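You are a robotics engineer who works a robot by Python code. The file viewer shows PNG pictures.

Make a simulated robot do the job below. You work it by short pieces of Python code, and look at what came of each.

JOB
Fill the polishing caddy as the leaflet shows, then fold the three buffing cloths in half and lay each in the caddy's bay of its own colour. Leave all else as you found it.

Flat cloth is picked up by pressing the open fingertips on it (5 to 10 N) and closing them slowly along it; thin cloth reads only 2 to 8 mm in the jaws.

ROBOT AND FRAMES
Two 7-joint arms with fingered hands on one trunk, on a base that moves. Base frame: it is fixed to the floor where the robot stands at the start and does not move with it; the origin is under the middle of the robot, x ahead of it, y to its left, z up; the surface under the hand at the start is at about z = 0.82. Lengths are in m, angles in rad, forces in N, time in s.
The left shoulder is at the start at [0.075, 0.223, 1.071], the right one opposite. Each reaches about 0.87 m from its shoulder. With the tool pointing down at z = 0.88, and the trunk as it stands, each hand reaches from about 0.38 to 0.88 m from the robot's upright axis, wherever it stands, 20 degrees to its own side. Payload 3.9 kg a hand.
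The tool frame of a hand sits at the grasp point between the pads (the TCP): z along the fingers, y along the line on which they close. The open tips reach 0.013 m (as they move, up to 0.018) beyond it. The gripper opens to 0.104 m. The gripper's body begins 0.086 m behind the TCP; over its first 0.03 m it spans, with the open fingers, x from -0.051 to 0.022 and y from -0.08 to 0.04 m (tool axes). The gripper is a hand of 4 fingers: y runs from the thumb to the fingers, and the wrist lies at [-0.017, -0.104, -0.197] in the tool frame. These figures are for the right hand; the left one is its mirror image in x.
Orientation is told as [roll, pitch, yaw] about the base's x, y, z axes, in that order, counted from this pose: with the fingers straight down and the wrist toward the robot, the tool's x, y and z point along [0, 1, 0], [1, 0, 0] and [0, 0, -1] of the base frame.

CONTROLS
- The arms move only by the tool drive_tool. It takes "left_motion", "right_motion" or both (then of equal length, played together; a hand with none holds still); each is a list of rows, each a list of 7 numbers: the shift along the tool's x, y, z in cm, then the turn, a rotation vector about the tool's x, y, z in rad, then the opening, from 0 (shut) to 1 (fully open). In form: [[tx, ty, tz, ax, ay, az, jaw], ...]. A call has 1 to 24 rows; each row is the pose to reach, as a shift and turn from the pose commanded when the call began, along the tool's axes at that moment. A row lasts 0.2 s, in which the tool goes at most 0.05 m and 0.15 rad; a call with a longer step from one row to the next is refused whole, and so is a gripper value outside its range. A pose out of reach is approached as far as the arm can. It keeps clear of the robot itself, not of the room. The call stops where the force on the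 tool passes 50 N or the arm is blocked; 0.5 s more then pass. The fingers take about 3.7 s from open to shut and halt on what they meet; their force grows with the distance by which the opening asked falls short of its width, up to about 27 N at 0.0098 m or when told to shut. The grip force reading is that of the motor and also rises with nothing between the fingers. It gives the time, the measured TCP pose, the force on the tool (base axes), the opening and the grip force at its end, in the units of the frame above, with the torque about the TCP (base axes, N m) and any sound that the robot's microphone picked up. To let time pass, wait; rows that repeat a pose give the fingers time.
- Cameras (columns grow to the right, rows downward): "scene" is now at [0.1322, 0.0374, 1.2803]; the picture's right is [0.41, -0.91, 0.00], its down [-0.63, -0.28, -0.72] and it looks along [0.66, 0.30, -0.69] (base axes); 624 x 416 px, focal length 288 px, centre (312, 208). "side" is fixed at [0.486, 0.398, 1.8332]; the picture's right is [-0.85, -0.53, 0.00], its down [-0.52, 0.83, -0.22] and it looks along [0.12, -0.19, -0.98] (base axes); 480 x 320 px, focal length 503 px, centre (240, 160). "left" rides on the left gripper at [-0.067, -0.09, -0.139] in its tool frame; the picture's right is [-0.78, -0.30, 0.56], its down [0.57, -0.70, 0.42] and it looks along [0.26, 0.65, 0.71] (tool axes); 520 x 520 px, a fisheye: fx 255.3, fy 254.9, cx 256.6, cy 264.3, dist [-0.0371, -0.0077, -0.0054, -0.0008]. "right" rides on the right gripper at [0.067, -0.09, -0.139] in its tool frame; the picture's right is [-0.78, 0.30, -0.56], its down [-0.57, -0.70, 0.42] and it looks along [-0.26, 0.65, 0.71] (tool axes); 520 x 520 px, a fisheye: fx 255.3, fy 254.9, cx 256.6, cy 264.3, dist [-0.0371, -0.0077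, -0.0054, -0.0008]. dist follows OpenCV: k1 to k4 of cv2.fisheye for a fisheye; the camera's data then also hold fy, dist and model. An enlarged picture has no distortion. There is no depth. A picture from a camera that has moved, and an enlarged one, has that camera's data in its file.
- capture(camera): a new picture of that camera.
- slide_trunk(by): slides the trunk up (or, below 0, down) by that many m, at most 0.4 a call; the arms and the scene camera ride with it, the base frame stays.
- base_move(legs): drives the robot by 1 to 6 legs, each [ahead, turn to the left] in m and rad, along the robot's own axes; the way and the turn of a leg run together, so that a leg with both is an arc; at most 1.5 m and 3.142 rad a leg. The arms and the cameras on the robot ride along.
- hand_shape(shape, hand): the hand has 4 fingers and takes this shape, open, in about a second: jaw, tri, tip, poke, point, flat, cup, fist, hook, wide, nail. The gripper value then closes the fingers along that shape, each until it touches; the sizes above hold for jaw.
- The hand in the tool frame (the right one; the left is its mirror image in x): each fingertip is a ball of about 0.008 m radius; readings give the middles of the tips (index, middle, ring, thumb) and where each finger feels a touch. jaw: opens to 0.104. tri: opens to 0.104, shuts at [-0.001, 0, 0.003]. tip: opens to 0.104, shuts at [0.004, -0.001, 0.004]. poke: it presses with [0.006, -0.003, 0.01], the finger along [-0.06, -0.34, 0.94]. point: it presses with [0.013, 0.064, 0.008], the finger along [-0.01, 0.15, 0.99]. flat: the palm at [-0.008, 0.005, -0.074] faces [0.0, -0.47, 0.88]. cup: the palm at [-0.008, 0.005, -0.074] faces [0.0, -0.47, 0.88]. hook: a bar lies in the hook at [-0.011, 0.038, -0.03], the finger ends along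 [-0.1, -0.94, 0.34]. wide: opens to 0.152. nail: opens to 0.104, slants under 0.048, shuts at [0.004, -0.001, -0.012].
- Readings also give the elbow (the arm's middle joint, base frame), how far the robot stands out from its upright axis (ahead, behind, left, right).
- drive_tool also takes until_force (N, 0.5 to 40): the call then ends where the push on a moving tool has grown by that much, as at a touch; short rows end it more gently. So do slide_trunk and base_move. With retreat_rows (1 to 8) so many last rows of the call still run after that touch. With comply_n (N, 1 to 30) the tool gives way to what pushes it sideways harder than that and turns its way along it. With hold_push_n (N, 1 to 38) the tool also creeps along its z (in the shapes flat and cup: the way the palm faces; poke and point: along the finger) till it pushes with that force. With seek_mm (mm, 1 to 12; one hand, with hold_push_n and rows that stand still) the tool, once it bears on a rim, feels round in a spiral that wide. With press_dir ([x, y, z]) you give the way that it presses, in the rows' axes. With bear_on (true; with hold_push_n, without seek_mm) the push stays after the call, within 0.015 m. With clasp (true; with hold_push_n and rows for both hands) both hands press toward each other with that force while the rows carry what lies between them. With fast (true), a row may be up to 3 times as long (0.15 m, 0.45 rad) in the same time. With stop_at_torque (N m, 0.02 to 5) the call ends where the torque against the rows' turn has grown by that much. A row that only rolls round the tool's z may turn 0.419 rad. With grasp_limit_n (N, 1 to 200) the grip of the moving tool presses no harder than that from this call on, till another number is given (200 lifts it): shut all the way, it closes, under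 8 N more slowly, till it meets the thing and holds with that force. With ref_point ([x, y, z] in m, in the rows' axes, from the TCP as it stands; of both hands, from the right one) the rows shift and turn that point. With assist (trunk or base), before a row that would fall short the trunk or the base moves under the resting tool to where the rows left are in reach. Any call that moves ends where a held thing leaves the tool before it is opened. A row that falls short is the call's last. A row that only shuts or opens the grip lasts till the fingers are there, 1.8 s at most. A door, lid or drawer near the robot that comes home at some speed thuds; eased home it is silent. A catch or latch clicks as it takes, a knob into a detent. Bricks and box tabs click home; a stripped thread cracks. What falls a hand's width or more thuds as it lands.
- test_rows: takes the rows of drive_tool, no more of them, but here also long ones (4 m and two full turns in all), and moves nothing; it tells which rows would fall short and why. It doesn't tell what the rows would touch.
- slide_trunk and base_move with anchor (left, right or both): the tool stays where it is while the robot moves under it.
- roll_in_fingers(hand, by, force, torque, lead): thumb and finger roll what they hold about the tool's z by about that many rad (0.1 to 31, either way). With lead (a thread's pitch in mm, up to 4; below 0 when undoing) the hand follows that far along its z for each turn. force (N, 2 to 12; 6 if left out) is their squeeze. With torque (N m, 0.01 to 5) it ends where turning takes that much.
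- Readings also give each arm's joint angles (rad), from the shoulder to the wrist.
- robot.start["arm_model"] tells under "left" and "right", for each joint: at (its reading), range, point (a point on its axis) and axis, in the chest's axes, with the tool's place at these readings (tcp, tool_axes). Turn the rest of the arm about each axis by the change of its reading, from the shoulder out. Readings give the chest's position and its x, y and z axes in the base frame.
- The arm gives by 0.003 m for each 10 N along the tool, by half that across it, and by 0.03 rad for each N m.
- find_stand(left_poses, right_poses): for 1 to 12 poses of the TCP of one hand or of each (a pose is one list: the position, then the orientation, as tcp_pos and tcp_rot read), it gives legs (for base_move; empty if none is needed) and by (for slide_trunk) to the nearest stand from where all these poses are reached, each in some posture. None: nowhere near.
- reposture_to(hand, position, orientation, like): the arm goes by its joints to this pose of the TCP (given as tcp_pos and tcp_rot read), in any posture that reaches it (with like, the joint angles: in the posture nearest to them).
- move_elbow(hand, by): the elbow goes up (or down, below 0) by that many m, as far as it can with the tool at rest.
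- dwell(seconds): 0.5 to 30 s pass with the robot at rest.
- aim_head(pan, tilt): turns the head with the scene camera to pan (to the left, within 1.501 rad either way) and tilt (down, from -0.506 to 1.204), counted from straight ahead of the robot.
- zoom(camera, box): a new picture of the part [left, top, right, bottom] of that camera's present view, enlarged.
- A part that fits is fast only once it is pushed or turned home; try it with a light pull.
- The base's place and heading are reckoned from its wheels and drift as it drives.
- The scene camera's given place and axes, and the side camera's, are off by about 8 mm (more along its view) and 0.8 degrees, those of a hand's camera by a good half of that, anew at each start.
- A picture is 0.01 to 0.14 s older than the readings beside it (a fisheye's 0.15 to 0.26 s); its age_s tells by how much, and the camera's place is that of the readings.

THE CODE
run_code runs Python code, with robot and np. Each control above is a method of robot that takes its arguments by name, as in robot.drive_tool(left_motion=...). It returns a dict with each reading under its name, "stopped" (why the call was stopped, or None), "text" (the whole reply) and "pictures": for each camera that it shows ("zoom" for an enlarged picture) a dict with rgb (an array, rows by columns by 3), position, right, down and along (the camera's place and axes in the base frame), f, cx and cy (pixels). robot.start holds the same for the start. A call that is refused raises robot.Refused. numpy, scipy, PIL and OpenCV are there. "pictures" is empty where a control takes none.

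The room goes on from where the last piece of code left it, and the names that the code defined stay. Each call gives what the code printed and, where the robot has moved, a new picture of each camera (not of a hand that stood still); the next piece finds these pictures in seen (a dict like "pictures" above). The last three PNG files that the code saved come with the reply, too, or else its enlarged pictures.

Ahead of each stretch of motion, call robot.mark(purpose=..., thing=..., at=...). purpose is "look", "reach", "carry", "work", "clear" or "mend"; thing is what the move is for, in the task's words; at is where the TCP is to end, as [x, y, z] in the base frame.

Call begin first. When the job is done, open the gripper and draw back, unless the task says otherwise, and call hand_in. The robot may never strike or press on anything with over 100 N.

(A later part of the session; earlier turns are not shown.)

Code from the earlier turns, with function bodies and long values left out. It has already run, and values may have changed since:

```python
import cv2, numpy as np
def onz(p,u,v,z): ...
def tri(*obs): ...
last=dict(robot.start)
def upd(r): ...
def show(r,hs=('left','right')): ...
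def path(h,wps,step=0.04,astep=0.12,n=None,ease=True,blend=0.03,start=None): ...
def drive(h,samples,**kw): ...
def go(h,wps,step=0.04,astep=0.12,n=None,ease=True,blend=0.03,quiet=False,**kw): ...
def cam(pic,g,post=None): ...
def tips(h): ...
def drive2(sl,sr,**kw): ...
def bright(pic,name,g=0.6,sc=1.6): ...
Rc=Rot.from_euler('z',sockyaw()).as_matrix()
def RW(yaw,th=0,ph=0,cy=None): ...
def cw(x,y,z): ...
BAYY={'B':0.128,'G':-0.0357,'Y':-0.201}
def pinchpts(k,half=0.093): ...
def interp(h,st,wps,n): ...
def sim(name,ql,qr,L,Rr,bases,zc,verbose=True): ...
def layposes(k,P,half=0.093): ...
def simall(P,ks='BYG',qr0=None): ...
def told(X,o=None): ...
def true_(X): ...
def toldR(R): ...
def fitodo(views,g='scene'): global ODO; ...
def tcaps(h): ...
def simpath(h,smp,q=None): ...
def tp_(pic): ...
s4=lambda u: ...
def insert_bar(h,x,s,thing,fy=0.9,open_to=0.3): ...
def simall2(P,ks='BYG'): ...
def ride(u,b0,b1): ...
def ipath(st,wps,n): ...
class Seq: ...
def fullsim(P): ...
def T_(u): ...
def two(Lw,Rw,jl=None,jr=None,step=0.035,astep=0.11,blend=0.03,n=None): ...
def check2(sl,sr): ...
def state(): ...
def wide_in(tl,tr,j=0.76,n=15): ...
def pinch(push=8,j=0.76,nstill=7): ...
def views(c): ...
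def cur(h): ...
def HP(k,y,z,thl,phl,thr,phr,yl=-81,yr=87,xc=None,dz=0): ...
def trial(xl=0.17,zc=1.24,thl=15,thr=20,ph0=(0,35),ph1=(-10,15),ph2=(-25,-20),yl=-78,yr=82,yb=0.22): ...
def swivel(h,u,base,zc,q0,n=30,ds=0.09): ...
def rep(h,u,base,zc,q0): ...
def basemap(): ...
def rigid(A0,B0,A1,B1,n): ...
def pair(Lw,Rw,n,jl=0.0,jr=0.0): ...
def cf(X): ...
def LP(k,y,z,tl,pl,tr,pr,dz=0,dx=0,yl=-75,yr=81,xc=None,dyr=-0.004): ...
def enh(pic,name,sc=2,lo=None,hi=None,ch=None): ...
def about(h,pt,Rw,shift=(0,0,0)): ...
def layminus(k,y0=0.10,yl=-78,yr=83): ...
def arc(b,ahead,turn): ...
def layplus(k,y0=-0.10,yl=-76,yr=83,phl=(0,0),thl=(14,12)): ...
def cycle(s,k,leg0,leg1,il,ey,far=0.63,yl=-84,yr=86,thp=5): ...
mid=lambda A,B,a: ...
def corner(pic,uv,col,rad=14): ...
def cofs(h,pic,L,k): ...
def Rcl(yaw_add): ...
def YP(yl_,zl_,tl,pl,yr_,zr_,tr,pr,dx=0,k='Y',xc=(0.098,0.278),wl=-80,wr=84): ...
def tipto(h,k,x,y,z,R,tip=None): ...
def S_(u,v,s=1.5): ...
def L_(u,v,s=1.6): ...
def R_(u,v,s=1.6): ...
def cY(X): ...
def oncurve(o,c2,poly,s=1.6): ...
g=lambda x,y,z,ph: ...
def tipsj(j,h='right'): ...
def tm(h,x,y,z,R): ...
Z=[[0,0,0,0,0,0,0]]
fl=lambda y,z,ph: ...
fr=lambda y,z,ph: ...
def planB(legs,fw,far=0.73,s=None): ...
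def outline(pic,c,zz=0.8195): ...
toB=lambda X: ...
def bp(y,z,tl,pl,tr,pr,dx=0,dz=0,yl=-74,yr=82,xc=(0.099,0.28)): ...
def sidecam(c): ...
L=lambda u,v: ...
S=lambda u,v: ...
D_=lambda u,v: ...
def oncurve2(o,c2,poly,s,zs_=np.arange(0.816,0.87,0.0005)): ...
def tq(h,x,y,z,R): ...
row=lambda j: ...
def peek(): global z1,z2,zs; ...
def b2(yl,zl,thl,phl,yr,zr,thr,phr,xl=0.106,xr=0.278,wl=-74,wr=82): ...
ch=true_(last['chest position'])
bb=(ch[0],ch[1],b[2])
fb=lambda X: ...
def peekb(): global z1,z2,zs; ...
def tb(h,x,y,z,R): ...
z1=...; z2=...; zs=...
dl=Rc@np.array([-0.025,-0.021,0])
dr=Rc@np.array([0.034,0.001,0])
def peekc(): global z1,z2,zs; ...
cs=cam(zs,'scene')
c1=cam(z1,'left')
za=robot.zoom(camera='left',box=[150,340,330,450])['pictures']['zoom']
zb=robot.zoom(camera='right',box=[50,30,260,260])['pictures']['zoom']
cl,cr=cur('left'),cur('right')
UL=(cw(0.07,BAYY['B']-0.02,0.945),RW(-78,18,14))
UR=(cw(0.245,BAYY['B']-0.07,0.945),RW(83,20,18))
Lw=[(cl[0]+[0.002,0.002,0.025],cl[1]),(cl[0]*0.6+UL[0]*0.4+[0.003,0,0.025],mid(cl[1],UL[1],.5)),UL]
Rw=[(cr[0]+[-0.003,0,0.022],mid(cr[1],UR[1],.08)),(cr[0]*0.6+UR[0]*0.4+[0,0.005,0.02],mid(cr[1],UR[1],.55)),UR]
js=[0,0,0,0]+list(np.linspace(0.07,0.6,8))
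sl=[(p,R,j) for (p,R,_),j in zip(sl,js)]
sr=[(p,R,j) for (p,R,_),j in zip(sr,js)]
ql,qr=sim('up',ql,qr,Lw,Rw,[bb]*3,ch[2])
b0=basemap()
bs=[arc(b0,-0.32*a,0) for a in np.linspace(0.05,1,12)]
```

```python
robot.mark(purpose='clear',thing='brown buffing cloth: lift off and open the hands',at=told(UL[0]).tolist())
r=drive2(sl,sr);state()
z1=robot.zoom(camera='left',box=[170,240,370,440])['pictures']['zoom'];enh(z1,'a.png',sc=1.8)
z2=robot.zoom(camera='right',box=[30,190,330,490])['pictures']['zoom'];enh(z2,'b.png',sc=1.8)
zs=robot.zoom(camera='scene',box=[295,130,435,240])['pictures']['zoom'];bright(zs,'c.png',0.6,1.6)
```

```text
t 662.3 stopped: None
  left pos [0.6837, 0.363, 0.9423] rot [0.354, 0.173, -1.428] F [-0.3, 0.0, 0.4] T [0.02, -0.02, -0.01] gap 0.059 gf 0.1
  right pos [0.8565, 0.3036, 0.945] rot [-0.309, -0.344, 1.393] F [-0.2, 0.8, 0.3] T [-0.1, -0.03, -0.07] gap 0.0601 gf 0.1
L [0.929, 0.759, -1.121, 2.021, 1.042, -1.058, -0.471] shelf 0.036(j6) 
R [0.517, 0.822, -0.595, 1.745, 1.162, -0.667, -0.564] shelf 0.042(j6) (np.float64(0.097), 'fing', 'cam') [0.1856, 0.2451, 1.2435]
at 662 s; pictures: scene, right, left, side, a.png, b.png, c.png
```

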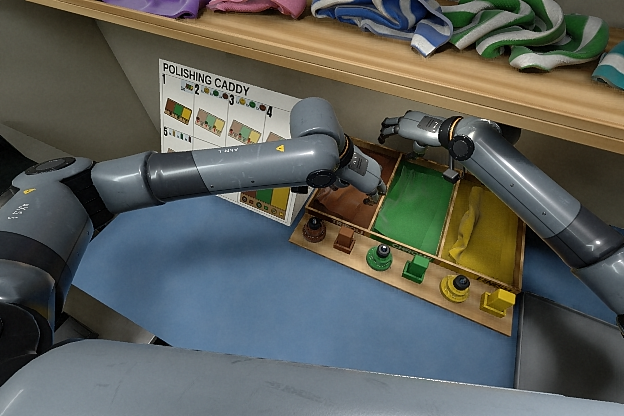

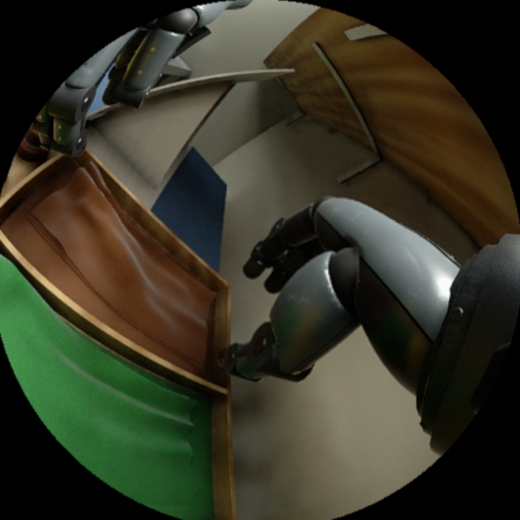

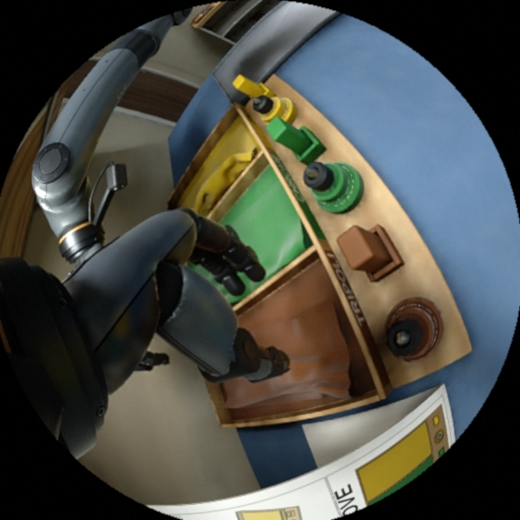

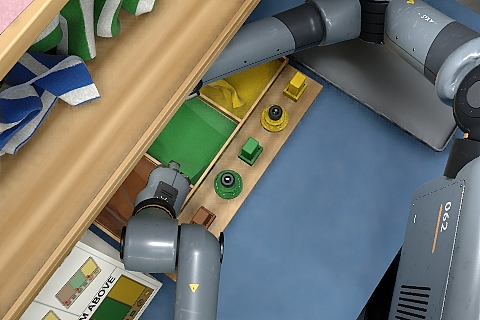

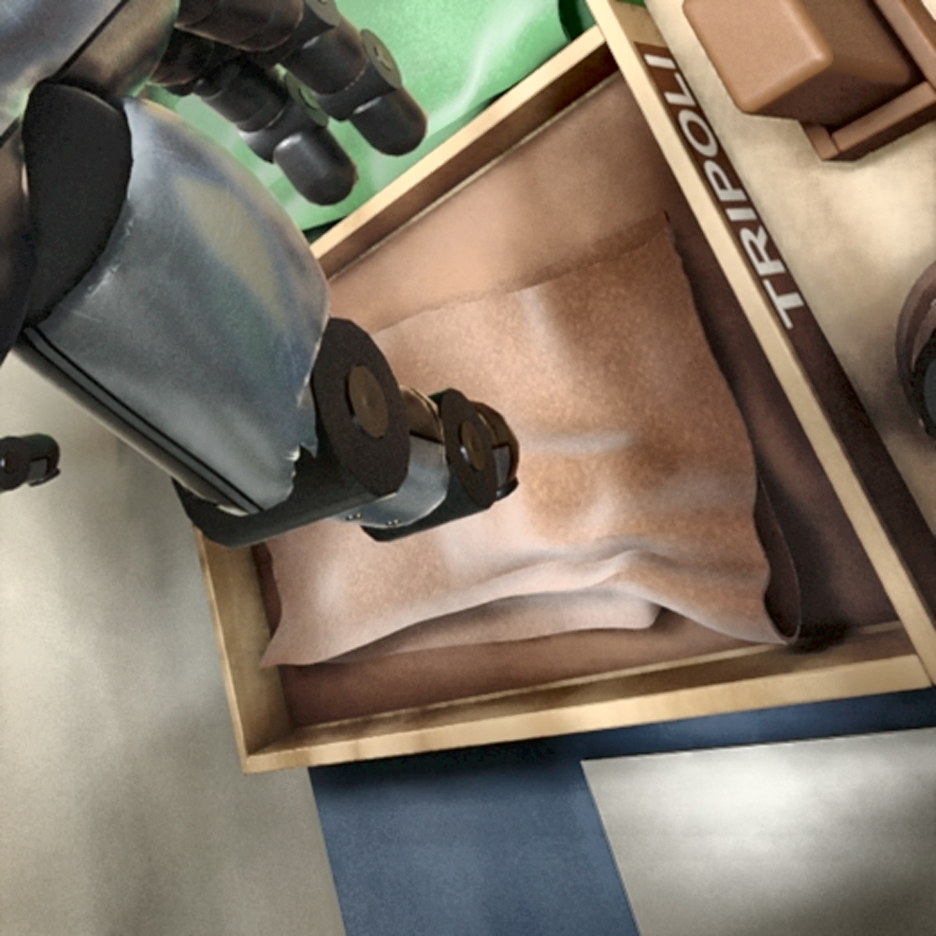

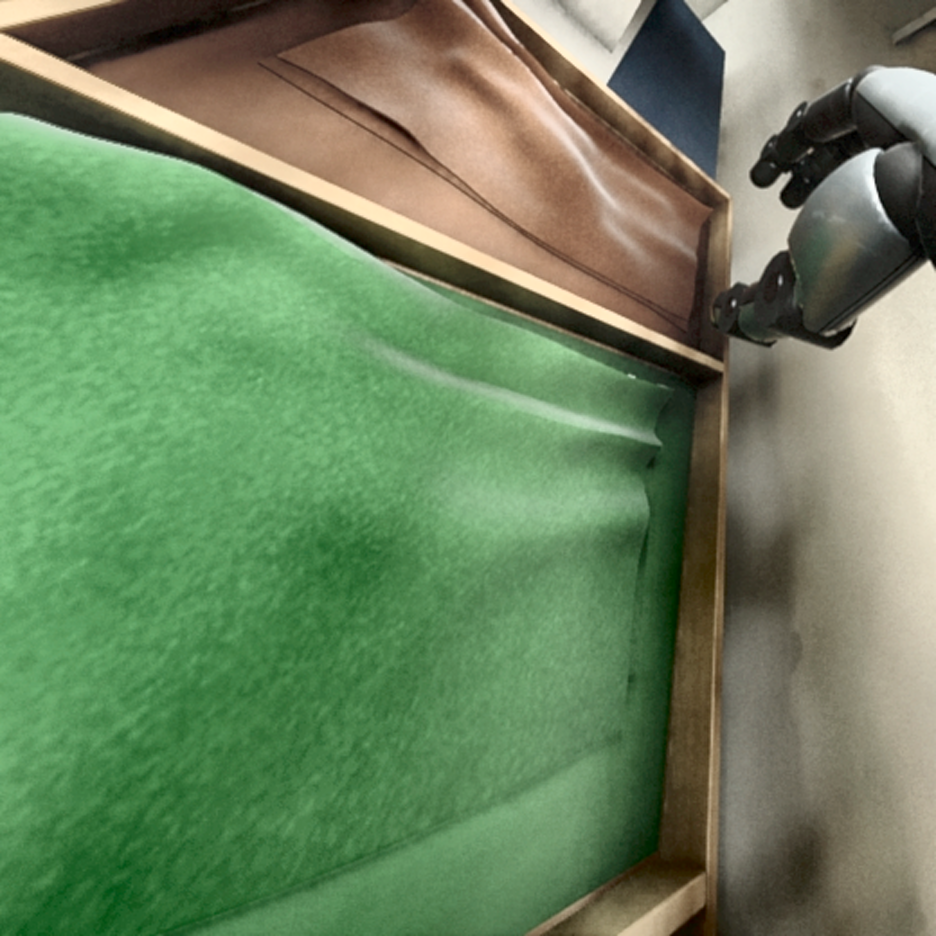

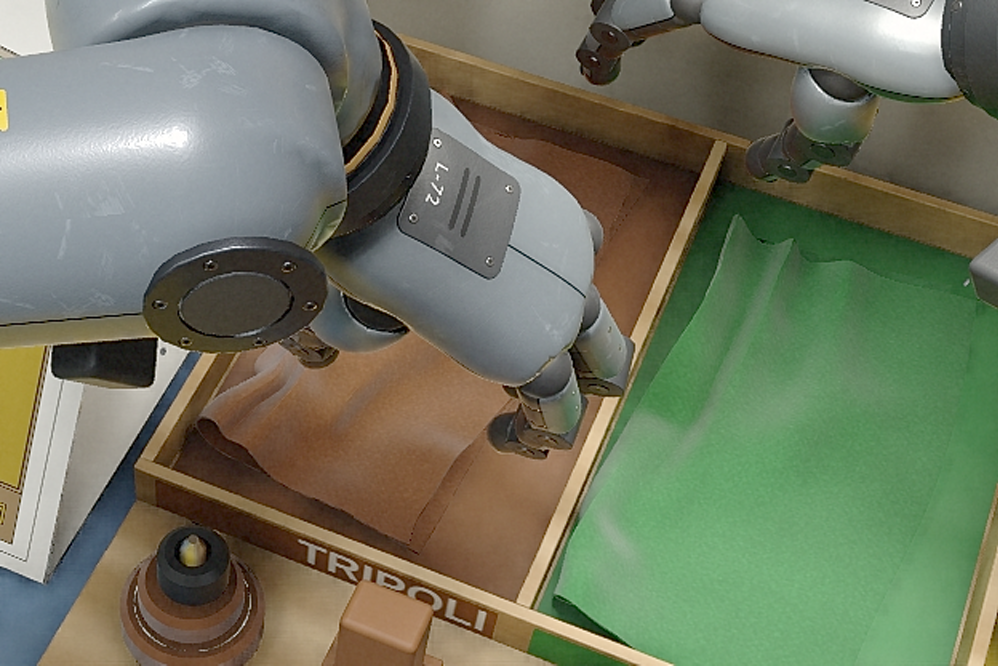

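```python
zy=robot.zoom(camera='scene',box=[415,165,555,300])['pictures']['zoom'];enh(zy,'a.png',sc=2)
zl=robot.zoom(camera='left',box=[165,100,285,220])['pictures']['zoom'];enh(zl,'b.png',sc=1.8)
zd=robot.zoom(camera='side',box=[180,40,300,135])['pictures']['zoom'];enh(zd,'c.png',sc=2)
```

```text
at 662 s; pictures: a.png, b.png, c.png
```

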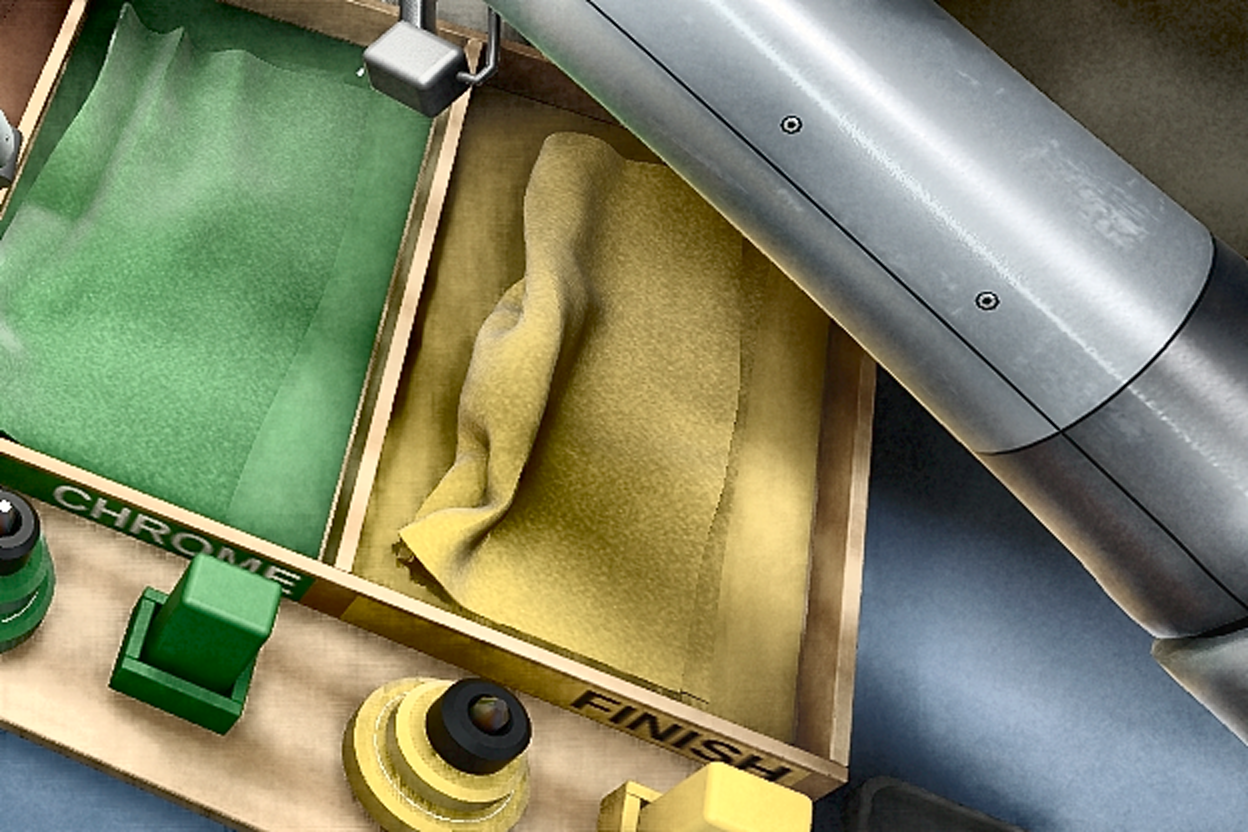

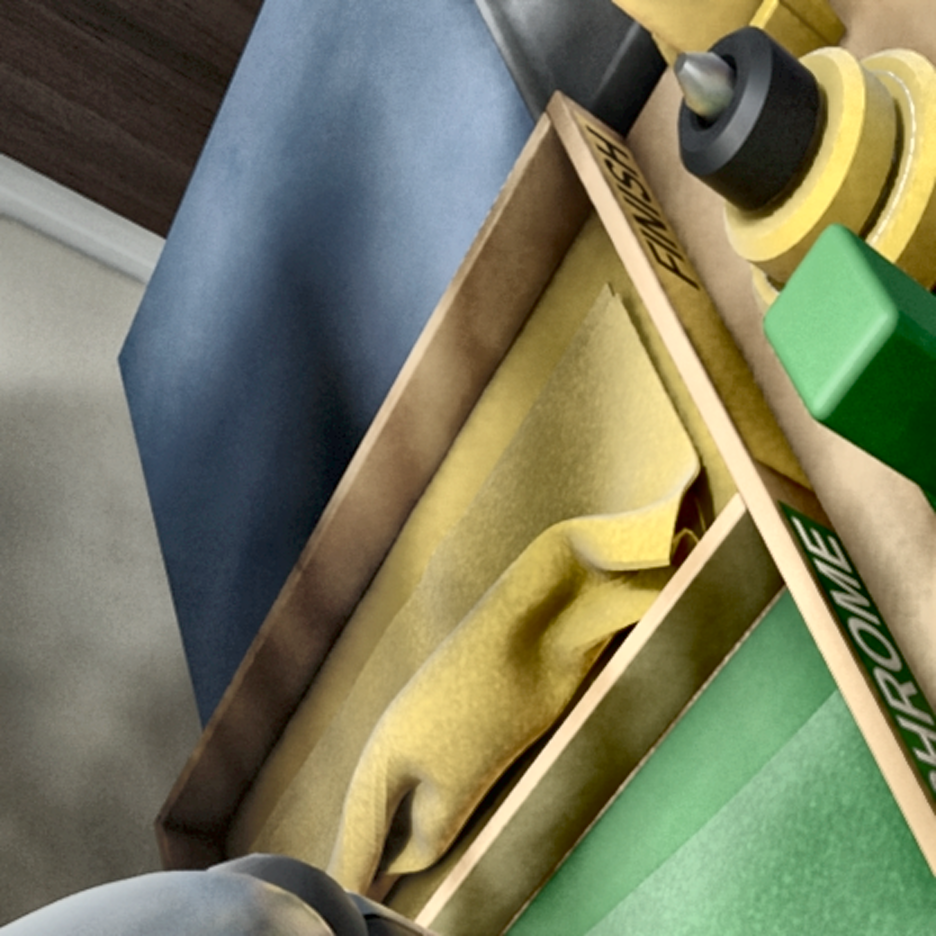

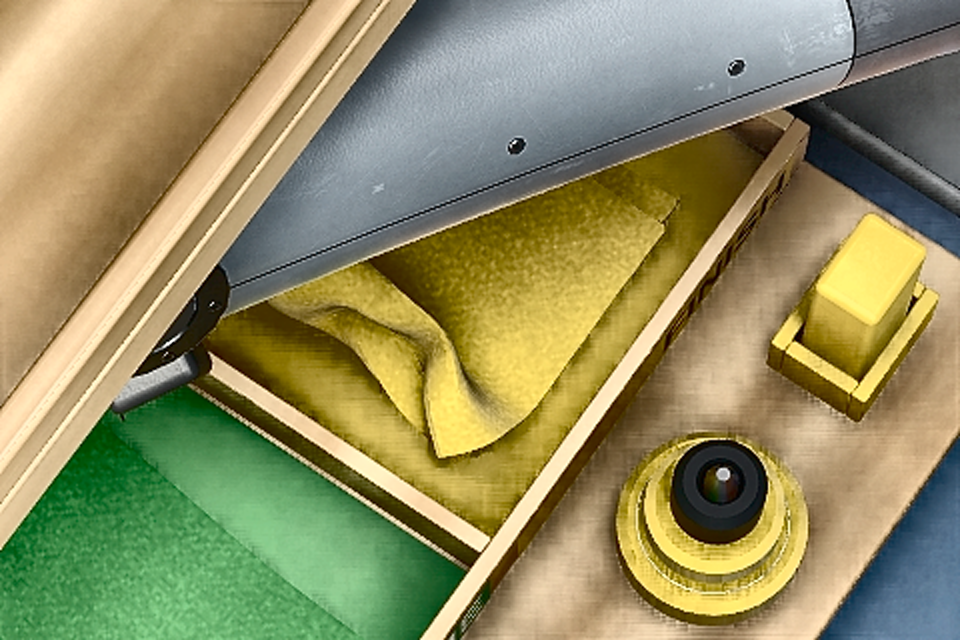

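```python
cy_=cam(zy,'scene');cl_=cam(zl,'left');cd=sidecam(cam(zd,'side'))
fy=lambda X:np.round(cf(true_(X))-[0,BAYY['Y'],0],4)
for p in ((682,692),(705,560),(738,400),(742,240)): print('top hem',fy(onz(cy_,p[0]/2,p[1]/2,0.837)))
for p in ((712,702),(725,540),(745,380),(775,265)): print('low hem',fy(onz(cy_,p[0]/2,p[1]/2,0.833)))
for p in ((400,535),(395,550),(450,470),(460,400),(478,330),(525,280),(525,200),(548,135)): print('fold',p,[fy(onz(cy_,p[0]/2,p[1]/2,zz)).tolist() for zz in (0.84,0.855)])
for nm,obs_ in (('near tip',[(cy_,400/2,533/2),(cl_,669/1.8,566/1.8),(cd,436/2,458/2)]),('peak',[(cy_,503/2,512/2),(cl_,565/1.8,525/1.8),(cd,440/2,335/2)])):
    X,res=tri(*obs_);print(nm,fy(X),res)
poly=[(503,512),(530,450),(548,380),(562,320),(560,260),(570,200),(580,140)]
for uv in ((520,555),(470,615),(420,665),(385,705),(355,765)):
    X,e=oncurve2((cl_,uv[0]/1.8,uv[1]/1.8),cy_,poly,2,np.arange(0.835,0.89,0.0005));print('crest',uv,fy(told(X)),e)
fg=lambda X:np.round(cf(true_(X))-[0,BAYY['G'],0],4)
for p in ((232,505),(290,350),(345,200),(378,95)): print('green hem',fg(onz(cy_,p[0]/2,p[1]/2,0.836)))
for p in ((125,5),(95,90),(30,185)): print('green fold',fg(onz(cy_,p[0]/2,p[1]/2,0.845)))
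```

```text
top hem [ 0.0653 -0.0383  0.837 ]
top hem [ 0.1229 -0.0401  0.837 ]
top hem [ 0.2012 -0.0443  0.837 ]
top hem [ 0.2841 -0.0382  0.837 ]
low hem [ 0.0685 -0.0499  0.833 ]
low hem [ 0.1378 -0.0476  0.833 ]
low hem [ 0.2156 -0.0475  0.833 ]
low hem [ 0.2803 -0.0533  0.833 ]
fold (400, 535) [[0.0827, 0.064, 0.84], [0.0727, 0.0676, 0.855]]
fold (395, 550) [[0.0756, 0.0645, 0.84], [0.0658, 0.0681, 0.855]]
fold (450, 470) [[0.1187, 0.0522, 0.84], [0.1078, 0.0561, 0.855]]
fold (460, 400) [[0.1521, 0.0543, 0.84], [0.1404, 0.0581, 0.855]]
fold (478, 330) [[0.1886, 0.0536, 0.84], [0.176, 0.0575, 0.855]]
fold (525, 280) [[0.2218, 0.0406, 0.84], [0.2084, 0.0447, 0.855]]
fold (525, 200) [[0.2642, 0.0471, 0.84], [0.2497, 0.0511, 0.855]]
fold (548, 135) [[0.3049, 0.0437, 0.84], [0.2894, 0.0478, 0.855]]
near tip [0.0794 0.0661 0.8475] [0.0008 0.0011 0.0017]
peak [0.0973 0.0362 0.858 ] [0.0009 0.0022 0.0028]
crest (520, 555) [0.1074 0.0363 0.865 ] 0.4
crest (470, 615) [0.1302 0.034  0.866 ] 0.4
crest (420, 665) [0.15   0.0344 0.8705] 0.3
crest (385, 705) [0.1658 0.0347 0.873 ] 0.3
crest (355, 765) [0.1889 0.0346 0.8705] 0.0
green hem [ 0.0707 -0.0426  0.836 ]
green hem [ 0.1497 -0.0466  0.836 ]
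green hem [ 0.2353 -0.0506  0.836 ]
green hem [ 0.3006 -0.0514  0.836 ]
green fold [0.2966 0.0644 0.845 ]
green fold [0.2413 0.0624 0.845 ]
green fold [0.1782 0.0722 0.845 ]
at 662 s; pictures: none, as the robot has not moved
```

```python
RP=RW(86,7,15)
P0=tm('right',0.158,0.030,0.893,RP);P1=tm('right',0.158,0.034,0.876,RP);P2=tm('right',0.158,0.047,0.841,RP)
cr=cur('right')
wps=[T_((cr[0]*0.4+P0[0]*0.6+[0,0,0.018],mid(cr[1],RP,.6)))+(0.1,),T_(P0)+(0.0,)]
s=path('right',wps,n=12)
cl=cur('left');sl=[T_(cl)+(0.6,)]*len(s)
ok=check2(sl,s)
ql,qr=np.array(last['left_joint angles']),np.array(last['right_joint angles'])
ql,qr=sim('a',ql,qr,[cl]*3,[(cr[0]*0.4+P0[0]*0.6+[0,0,0.018],mid(cr[1],RP,.6)),P0,P1],[bb]*3,ch[2]);ql,qr=sim('b',ql,qr,[cl],[P2],[bb],ch[2]);print(np.round(qr,2))
```

```text
model    err 0.000 0.000 marg 0.49 0.62 Lshelf 0.036(j6) Rshelf 0.023(j6) Rwalls 0.050(thumb)
      [ 0.93  0.77 -1.12  2.03  1.04 -1.05 -0.47] [-0.01  1.17 -0.14  1.82  1.91 -0.94 -1.18]
12 every row is in reach
a        err 0.000 0.000 marg 0.49 0.62 Lshelf 0.036(j6) Rshelf 0.021(j6) Rwalls 0.033(thumb)
b        err 0.000 0.000 marg 0.49 0.78 Lshelf 0.036(j6) Rrow 0.056(cam) Rwalls -0.002(thumb)
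[ 0.07  1.12 -0.31  1.73  1.89 -0.85 -1.25]
at 662 s; pictures: scene, side
```

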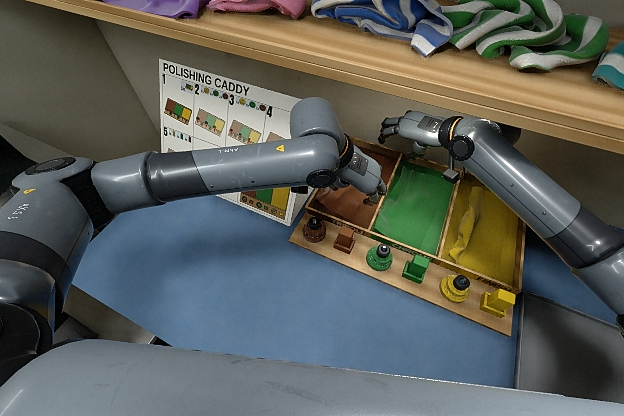

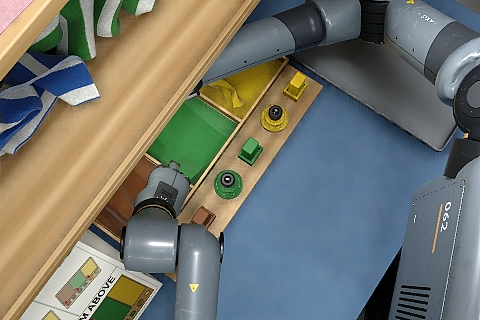

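```python
RP=RW(86,8,17)
P0=tm('right',0.158,0.031,0.888,RP)
wps=[T_((cr[0]*0.4+P0[0]*0.6+[0,0,0.008],mid(cr[1],RP,.55)))+(0.1,),T_(P0)+(0.0,)]
s=path('right',wps,n=12);sl=[T_(cl)+(0.6,)]*len(s)
if check2(sl,s):
    robot.mark(purpose='reach',thing='yellow buffing cloth: the roll along its fold',at=told(P0[0]).tolist())
    r=drive('right',s);show(r,('right',));state()
    print([fy(t) for t in tips('right')])
def peeky():
    global zy,zl,z2
    zy=robot.zoom(camera='scene',box=[415,165,555,300])['pictures']['zoom'];enh(zy,'a.png',sc=1.6)
    zl=robot.zoom(camera='left',box=[165,100,285,220])['pictures']['zoom'];enh(zl,'b.png',sc=1.6)
    z2=robot.zoom(camera='right',box=[40,150,330,440])['pictures']['zoom'];enh(z2,'c.png',sc=1.6)
peeky()
```

```text
model    err 0.000 0.000 marg 0.49 0.63 Lshelf 0.036(j6) Rshelf 0.037(j6) Rwalls 0.043(thumb)
      [ 0.93  0.77 -1.12  2.03  1.04 -1.05 -0.47] [-0.03  1.15 -0.13  1.8   1.93 -0.92 -1.23]
12 every row is in reach
t 665.2 stopped: None
  right pos [0.7614, 0.0756, 0.8901] rot [-0.119, -0.316, 1.435] F [0.1, 0.9, 0.3] T [-0.12, 0.0, -0.02] gap 0.0 gf 17.9
L [0.93, 0.759, -1.119, 2.023, 1.044, -1.058, -0.471] shelf 0.035(j6) 
R [-0.042, 1.169, -0.133, 1.81, 1.969, -0.897, -1.243] shelf 0.052(j6) walls 0.042(thumb) (np.float64(0.21), 'fing', 'fing') [0.1859, 0.2449, 1.2429]
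[array([0.1568, 0.0324, 0.887 ]), array([0.1753, 0.0281, 0.8893]), array([ 0.1843, -0.0006,  0.9434]), array([0.1626, 0.0222, 0.8868])]
at 665 s; pictures: scene, right, side, a.png, b.png, c.png
```

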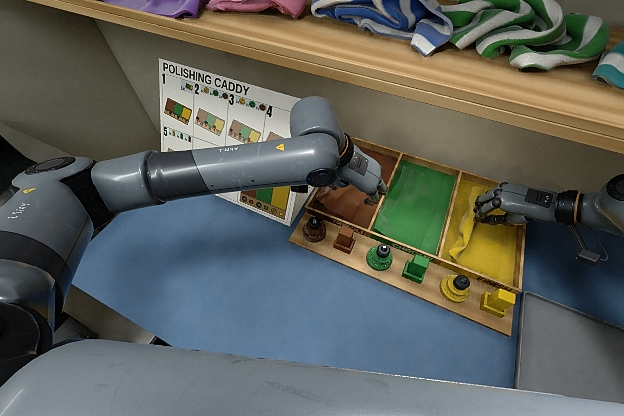

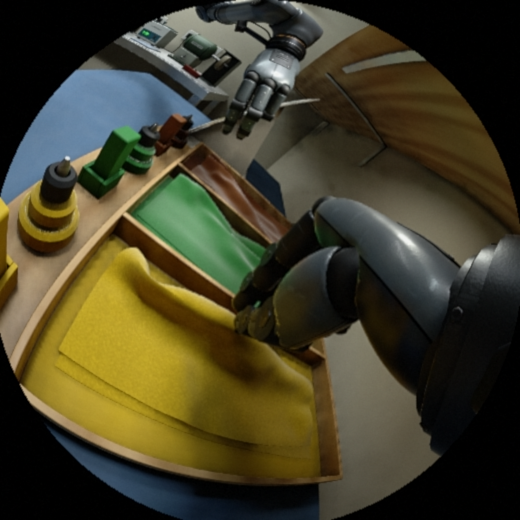

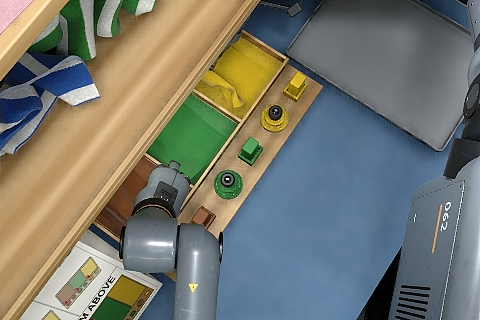

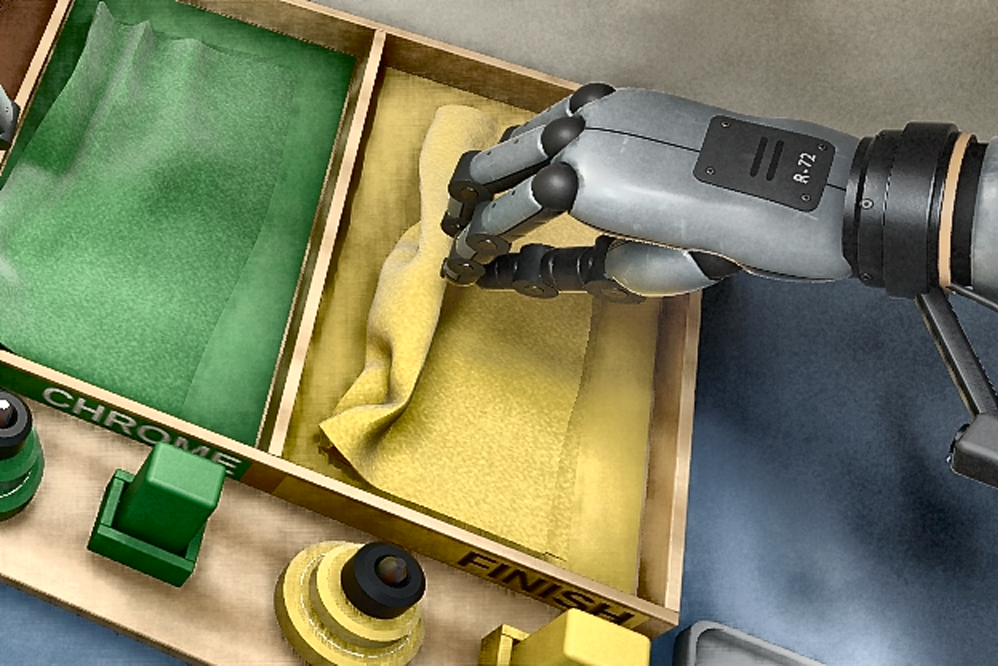

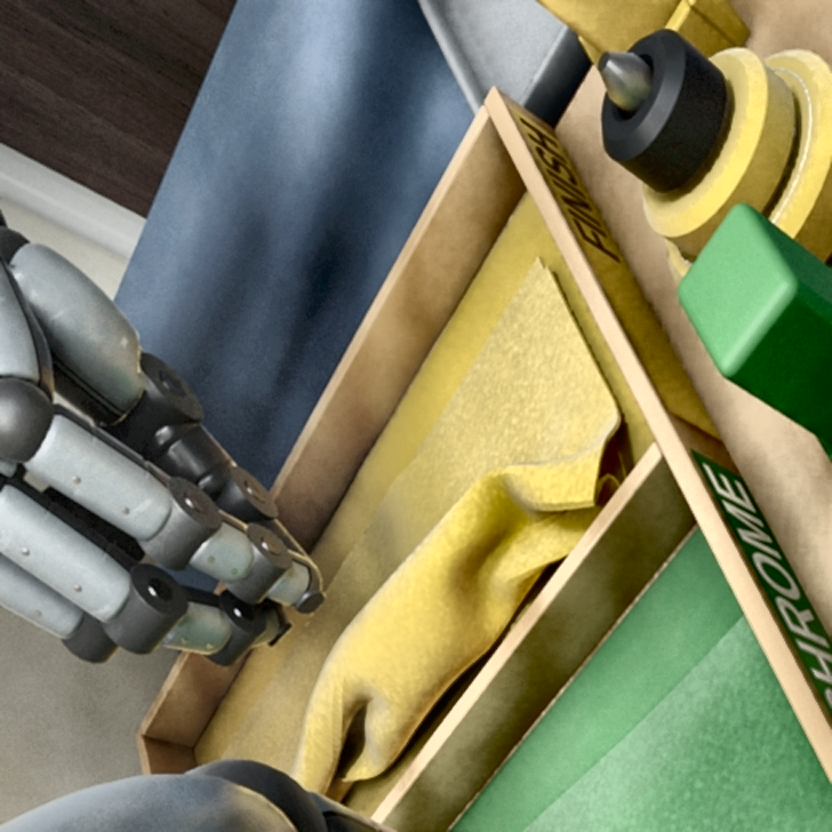

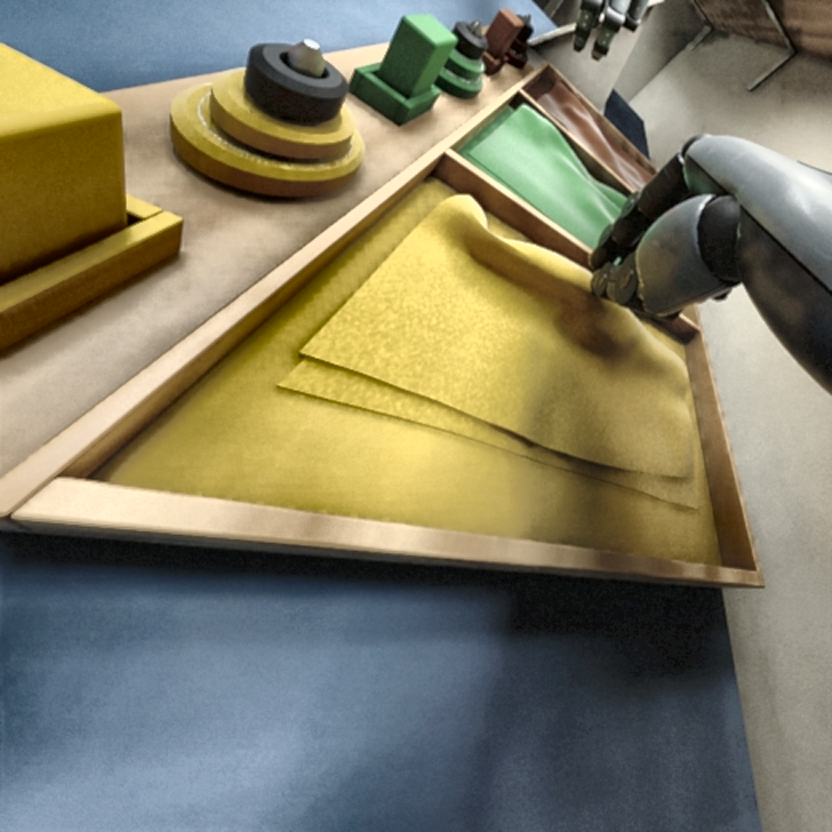

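```python
c2=cam(z2,'right')
for uv in ((468,196),(500,236),(540,247),(580,268),(640,320),(675,350)):
    print(uv,[fy(onz(c2,uv[0]/1.6,uv[1]/1.6,zz)).tolist() for zz in (0.85,0.86,0.87)])
for nm,uv,zz in (('top NR',(300,353),0.837),('low NL',(277,386),0.833),('top FR',(692,477),0.837),('low FL',(697,508),0.833),('top mid',(530,440),0.837),('low mid',(500,448),0.833),('foot',(520,283),0.837),('foot',(560,305),0.837)):
    print(nm,fy(onz(c2,uv[0]/1.6,uv[1]/1.6,zz)))
```

```text
(468, 196) [[0.0739, 0.0611, 0.85], [0.074, 0.0502, 0.86], [0.074, 0.0393, 0.87]]
(500, 236) [[0.1033, 0.0461, 0.85], [0.1012, 0.0362, 0.86], [0.0992, 0.0264, 0.87]]
(540, 247) [[0.1313, 0.0573, 0.85], [0.1273, 0.0467, 0.86], [0.1232, 0.036, 0.87]]
(580, 268) [[0.1678, 0.0616, 0.85], [0.1612, 0.0507, 0.86], [0.1546, 0.0397, 0.87]]
(640, 320) [[0.2353, 0.0484, 0.85], [0.2239, 0.0384, 0.86], [0.2125, 0.0284, 0.87]]
(675, 350) [[0.2796, 0.0401, 0.85], [0.265, 0.0307, 0.86], [0.2504, 0.0213, 0.87]]
top NR [ 0.0632 -0.0413  0.837 ]
low NL [ 0.0646 -0.0508  0.833 ]
top FR [ 0.2968 -0.0391  0.837 ]
low FL [ 0.3032 -0.0533  0.833 ]
top mid [ 0.1642 -0.0459  0.837 ]
low mid [ 0.1518 -0.0508  0.833 ]
foot [0.1315 0.0324 0.837 ]
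foot [0.1649 0.0327 0.837 ]
at 665 s; pictures: none, as the robot has not moved
```

```python
cr=cur('right')
p1=(cr[0]+Rc@np.array([0,0.006,-0.011]),cr[1]);p2=(cr[0]+Rc@np.array([0,0.017,-0.046]),cr[1])
robot.mark(purpose='work',thing='yellow buffing cloth: pat its fold flat',at=told(p2[0]).tolist())
r=go('right',[T_(p1)+(0,),T_(p2)+(0,)],n=7,until_force=4)
r=upd(robot.drive_tool(right_motion=Z*5,hold_push_n=4));show(r,('right',))
print([fy(t) for t in tips('right')])
peeky()
```

```text
t 667.6 stopped: None
  right pos [0.7625, 0.0922, 0.8447] rot [-0.121, -0.314, 1.436] F [-0.1, 1.1, 1.0] T [-0.1, -0.01, -0.02] gap 0.0 gf 26.8
t 668.8 stopped: None
  right pos [0.7637, 0.0934, 0.84] rot [-0.121, -0.314, 1.436] F [0.0, 0.2, 1.4] T [-0.06, 0.0, -0.02] gap 0.0 gf 27.6
[array([0.1581, 0.0503, 0.8369]), array([0.1754, 0.0443, 0.8398]), array([0.1842, 0.0183, 0.9031]), array([0.1657, 0.0433, 0.8383])]
at 669 s; pictures: scene, right, side, a.png, b.png, c.png
```

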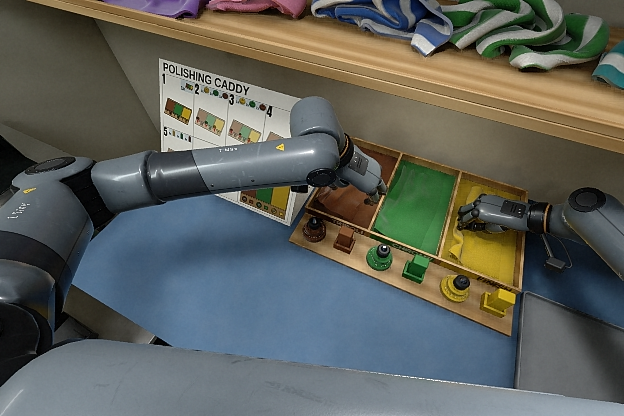

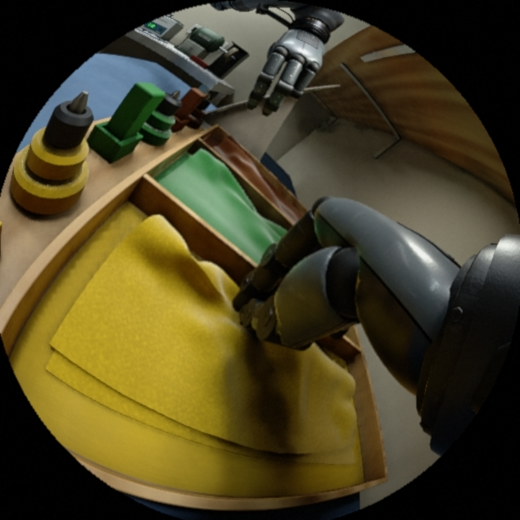

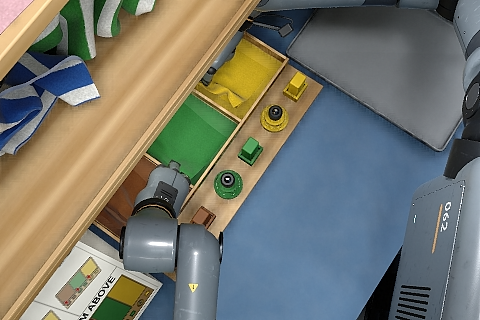

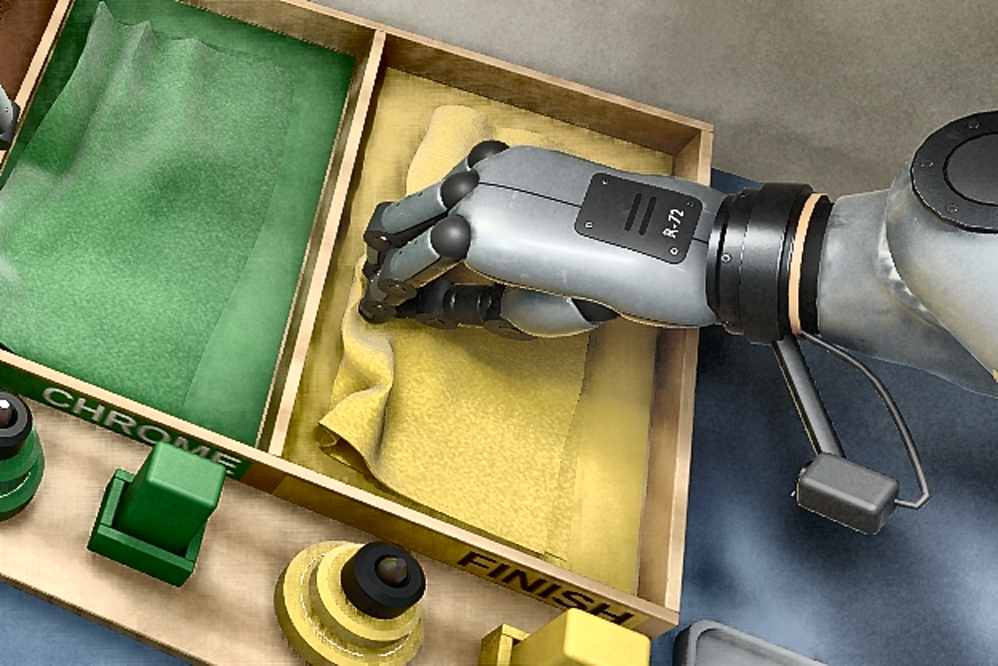

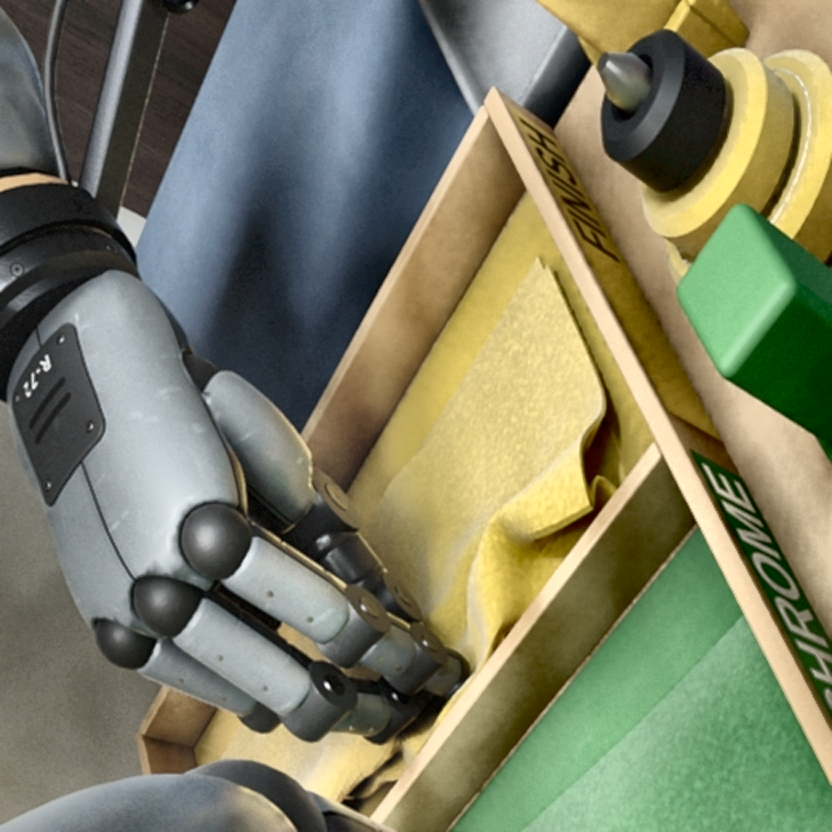

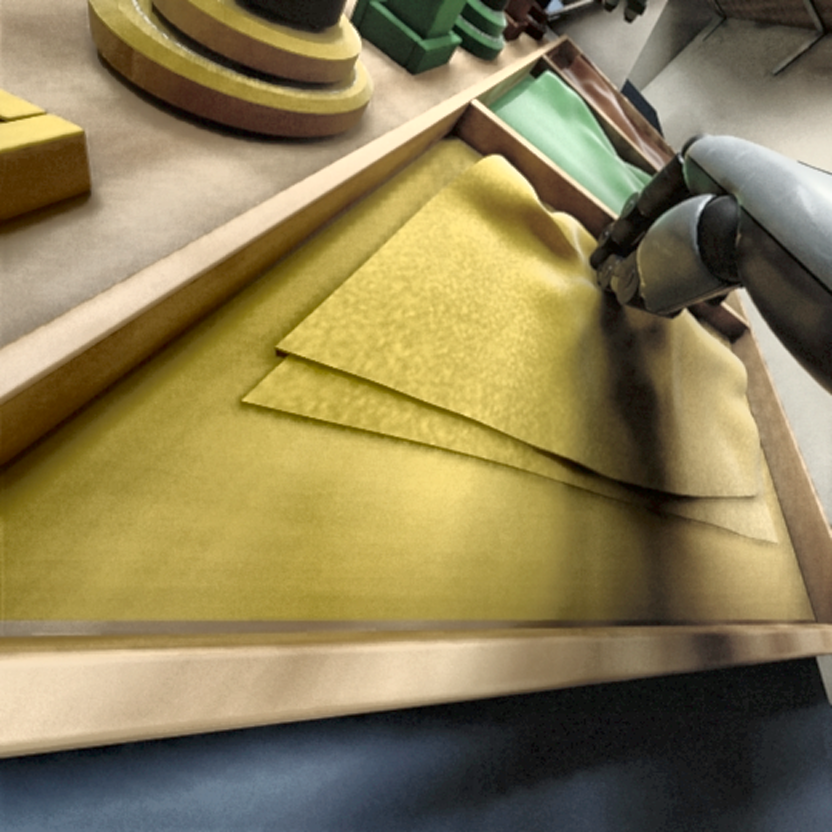

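```python
r=upd(robot.drive_tool(right_motion=Z*4,hold_push_n=5));show(r,('right',))
cr=cur('right')
q1=(cr[0]+[0,-0.002,0.028],cr[1]);q2=tm('right',0.236,0.030,0.883,RP)
r=go('right',[T_(q1)+(0,),T_((q1[0]*0.5+q2[0]*0.5+[0,0,0.012],RP))+(0,),T_(q2)+(0,)],n=8);state()
peeky()
```

```text
t 669.9 stopped: None
  right pos [0.7639, 0.0939, 0.8386] rot [-0.123, -0.314, 1.436] F [0.4, -1.3, 4.6] T [-0.11, 0.02, 0.0] gap 0.0 gf 27.2
t 672.0 stopped: None
  right pos [0.8407, 0.071, 0.884] rot [-0.112, -0.309, 1.444] F [0.0, 0.9, 0.0] T [-0.1, -0.02, -0.04] gap 0.0 gf 3.1
L [0.93, 0.759, -1.119, 2.023, 1.044, -1.058, -0.471] shelf 0.035(j6) 
R [0.284, 1.023, -0.239, 1.438, 1.915, -1.077, -1.319] shelf 0.054(j6) walls 0.037(thumb) (np.float64(0.251), 'fing', 'fing') [0.1858, 0.2448, 1.2429]
at 672 s; pictures: scene, right, side, a.png, b.png, c.png
```

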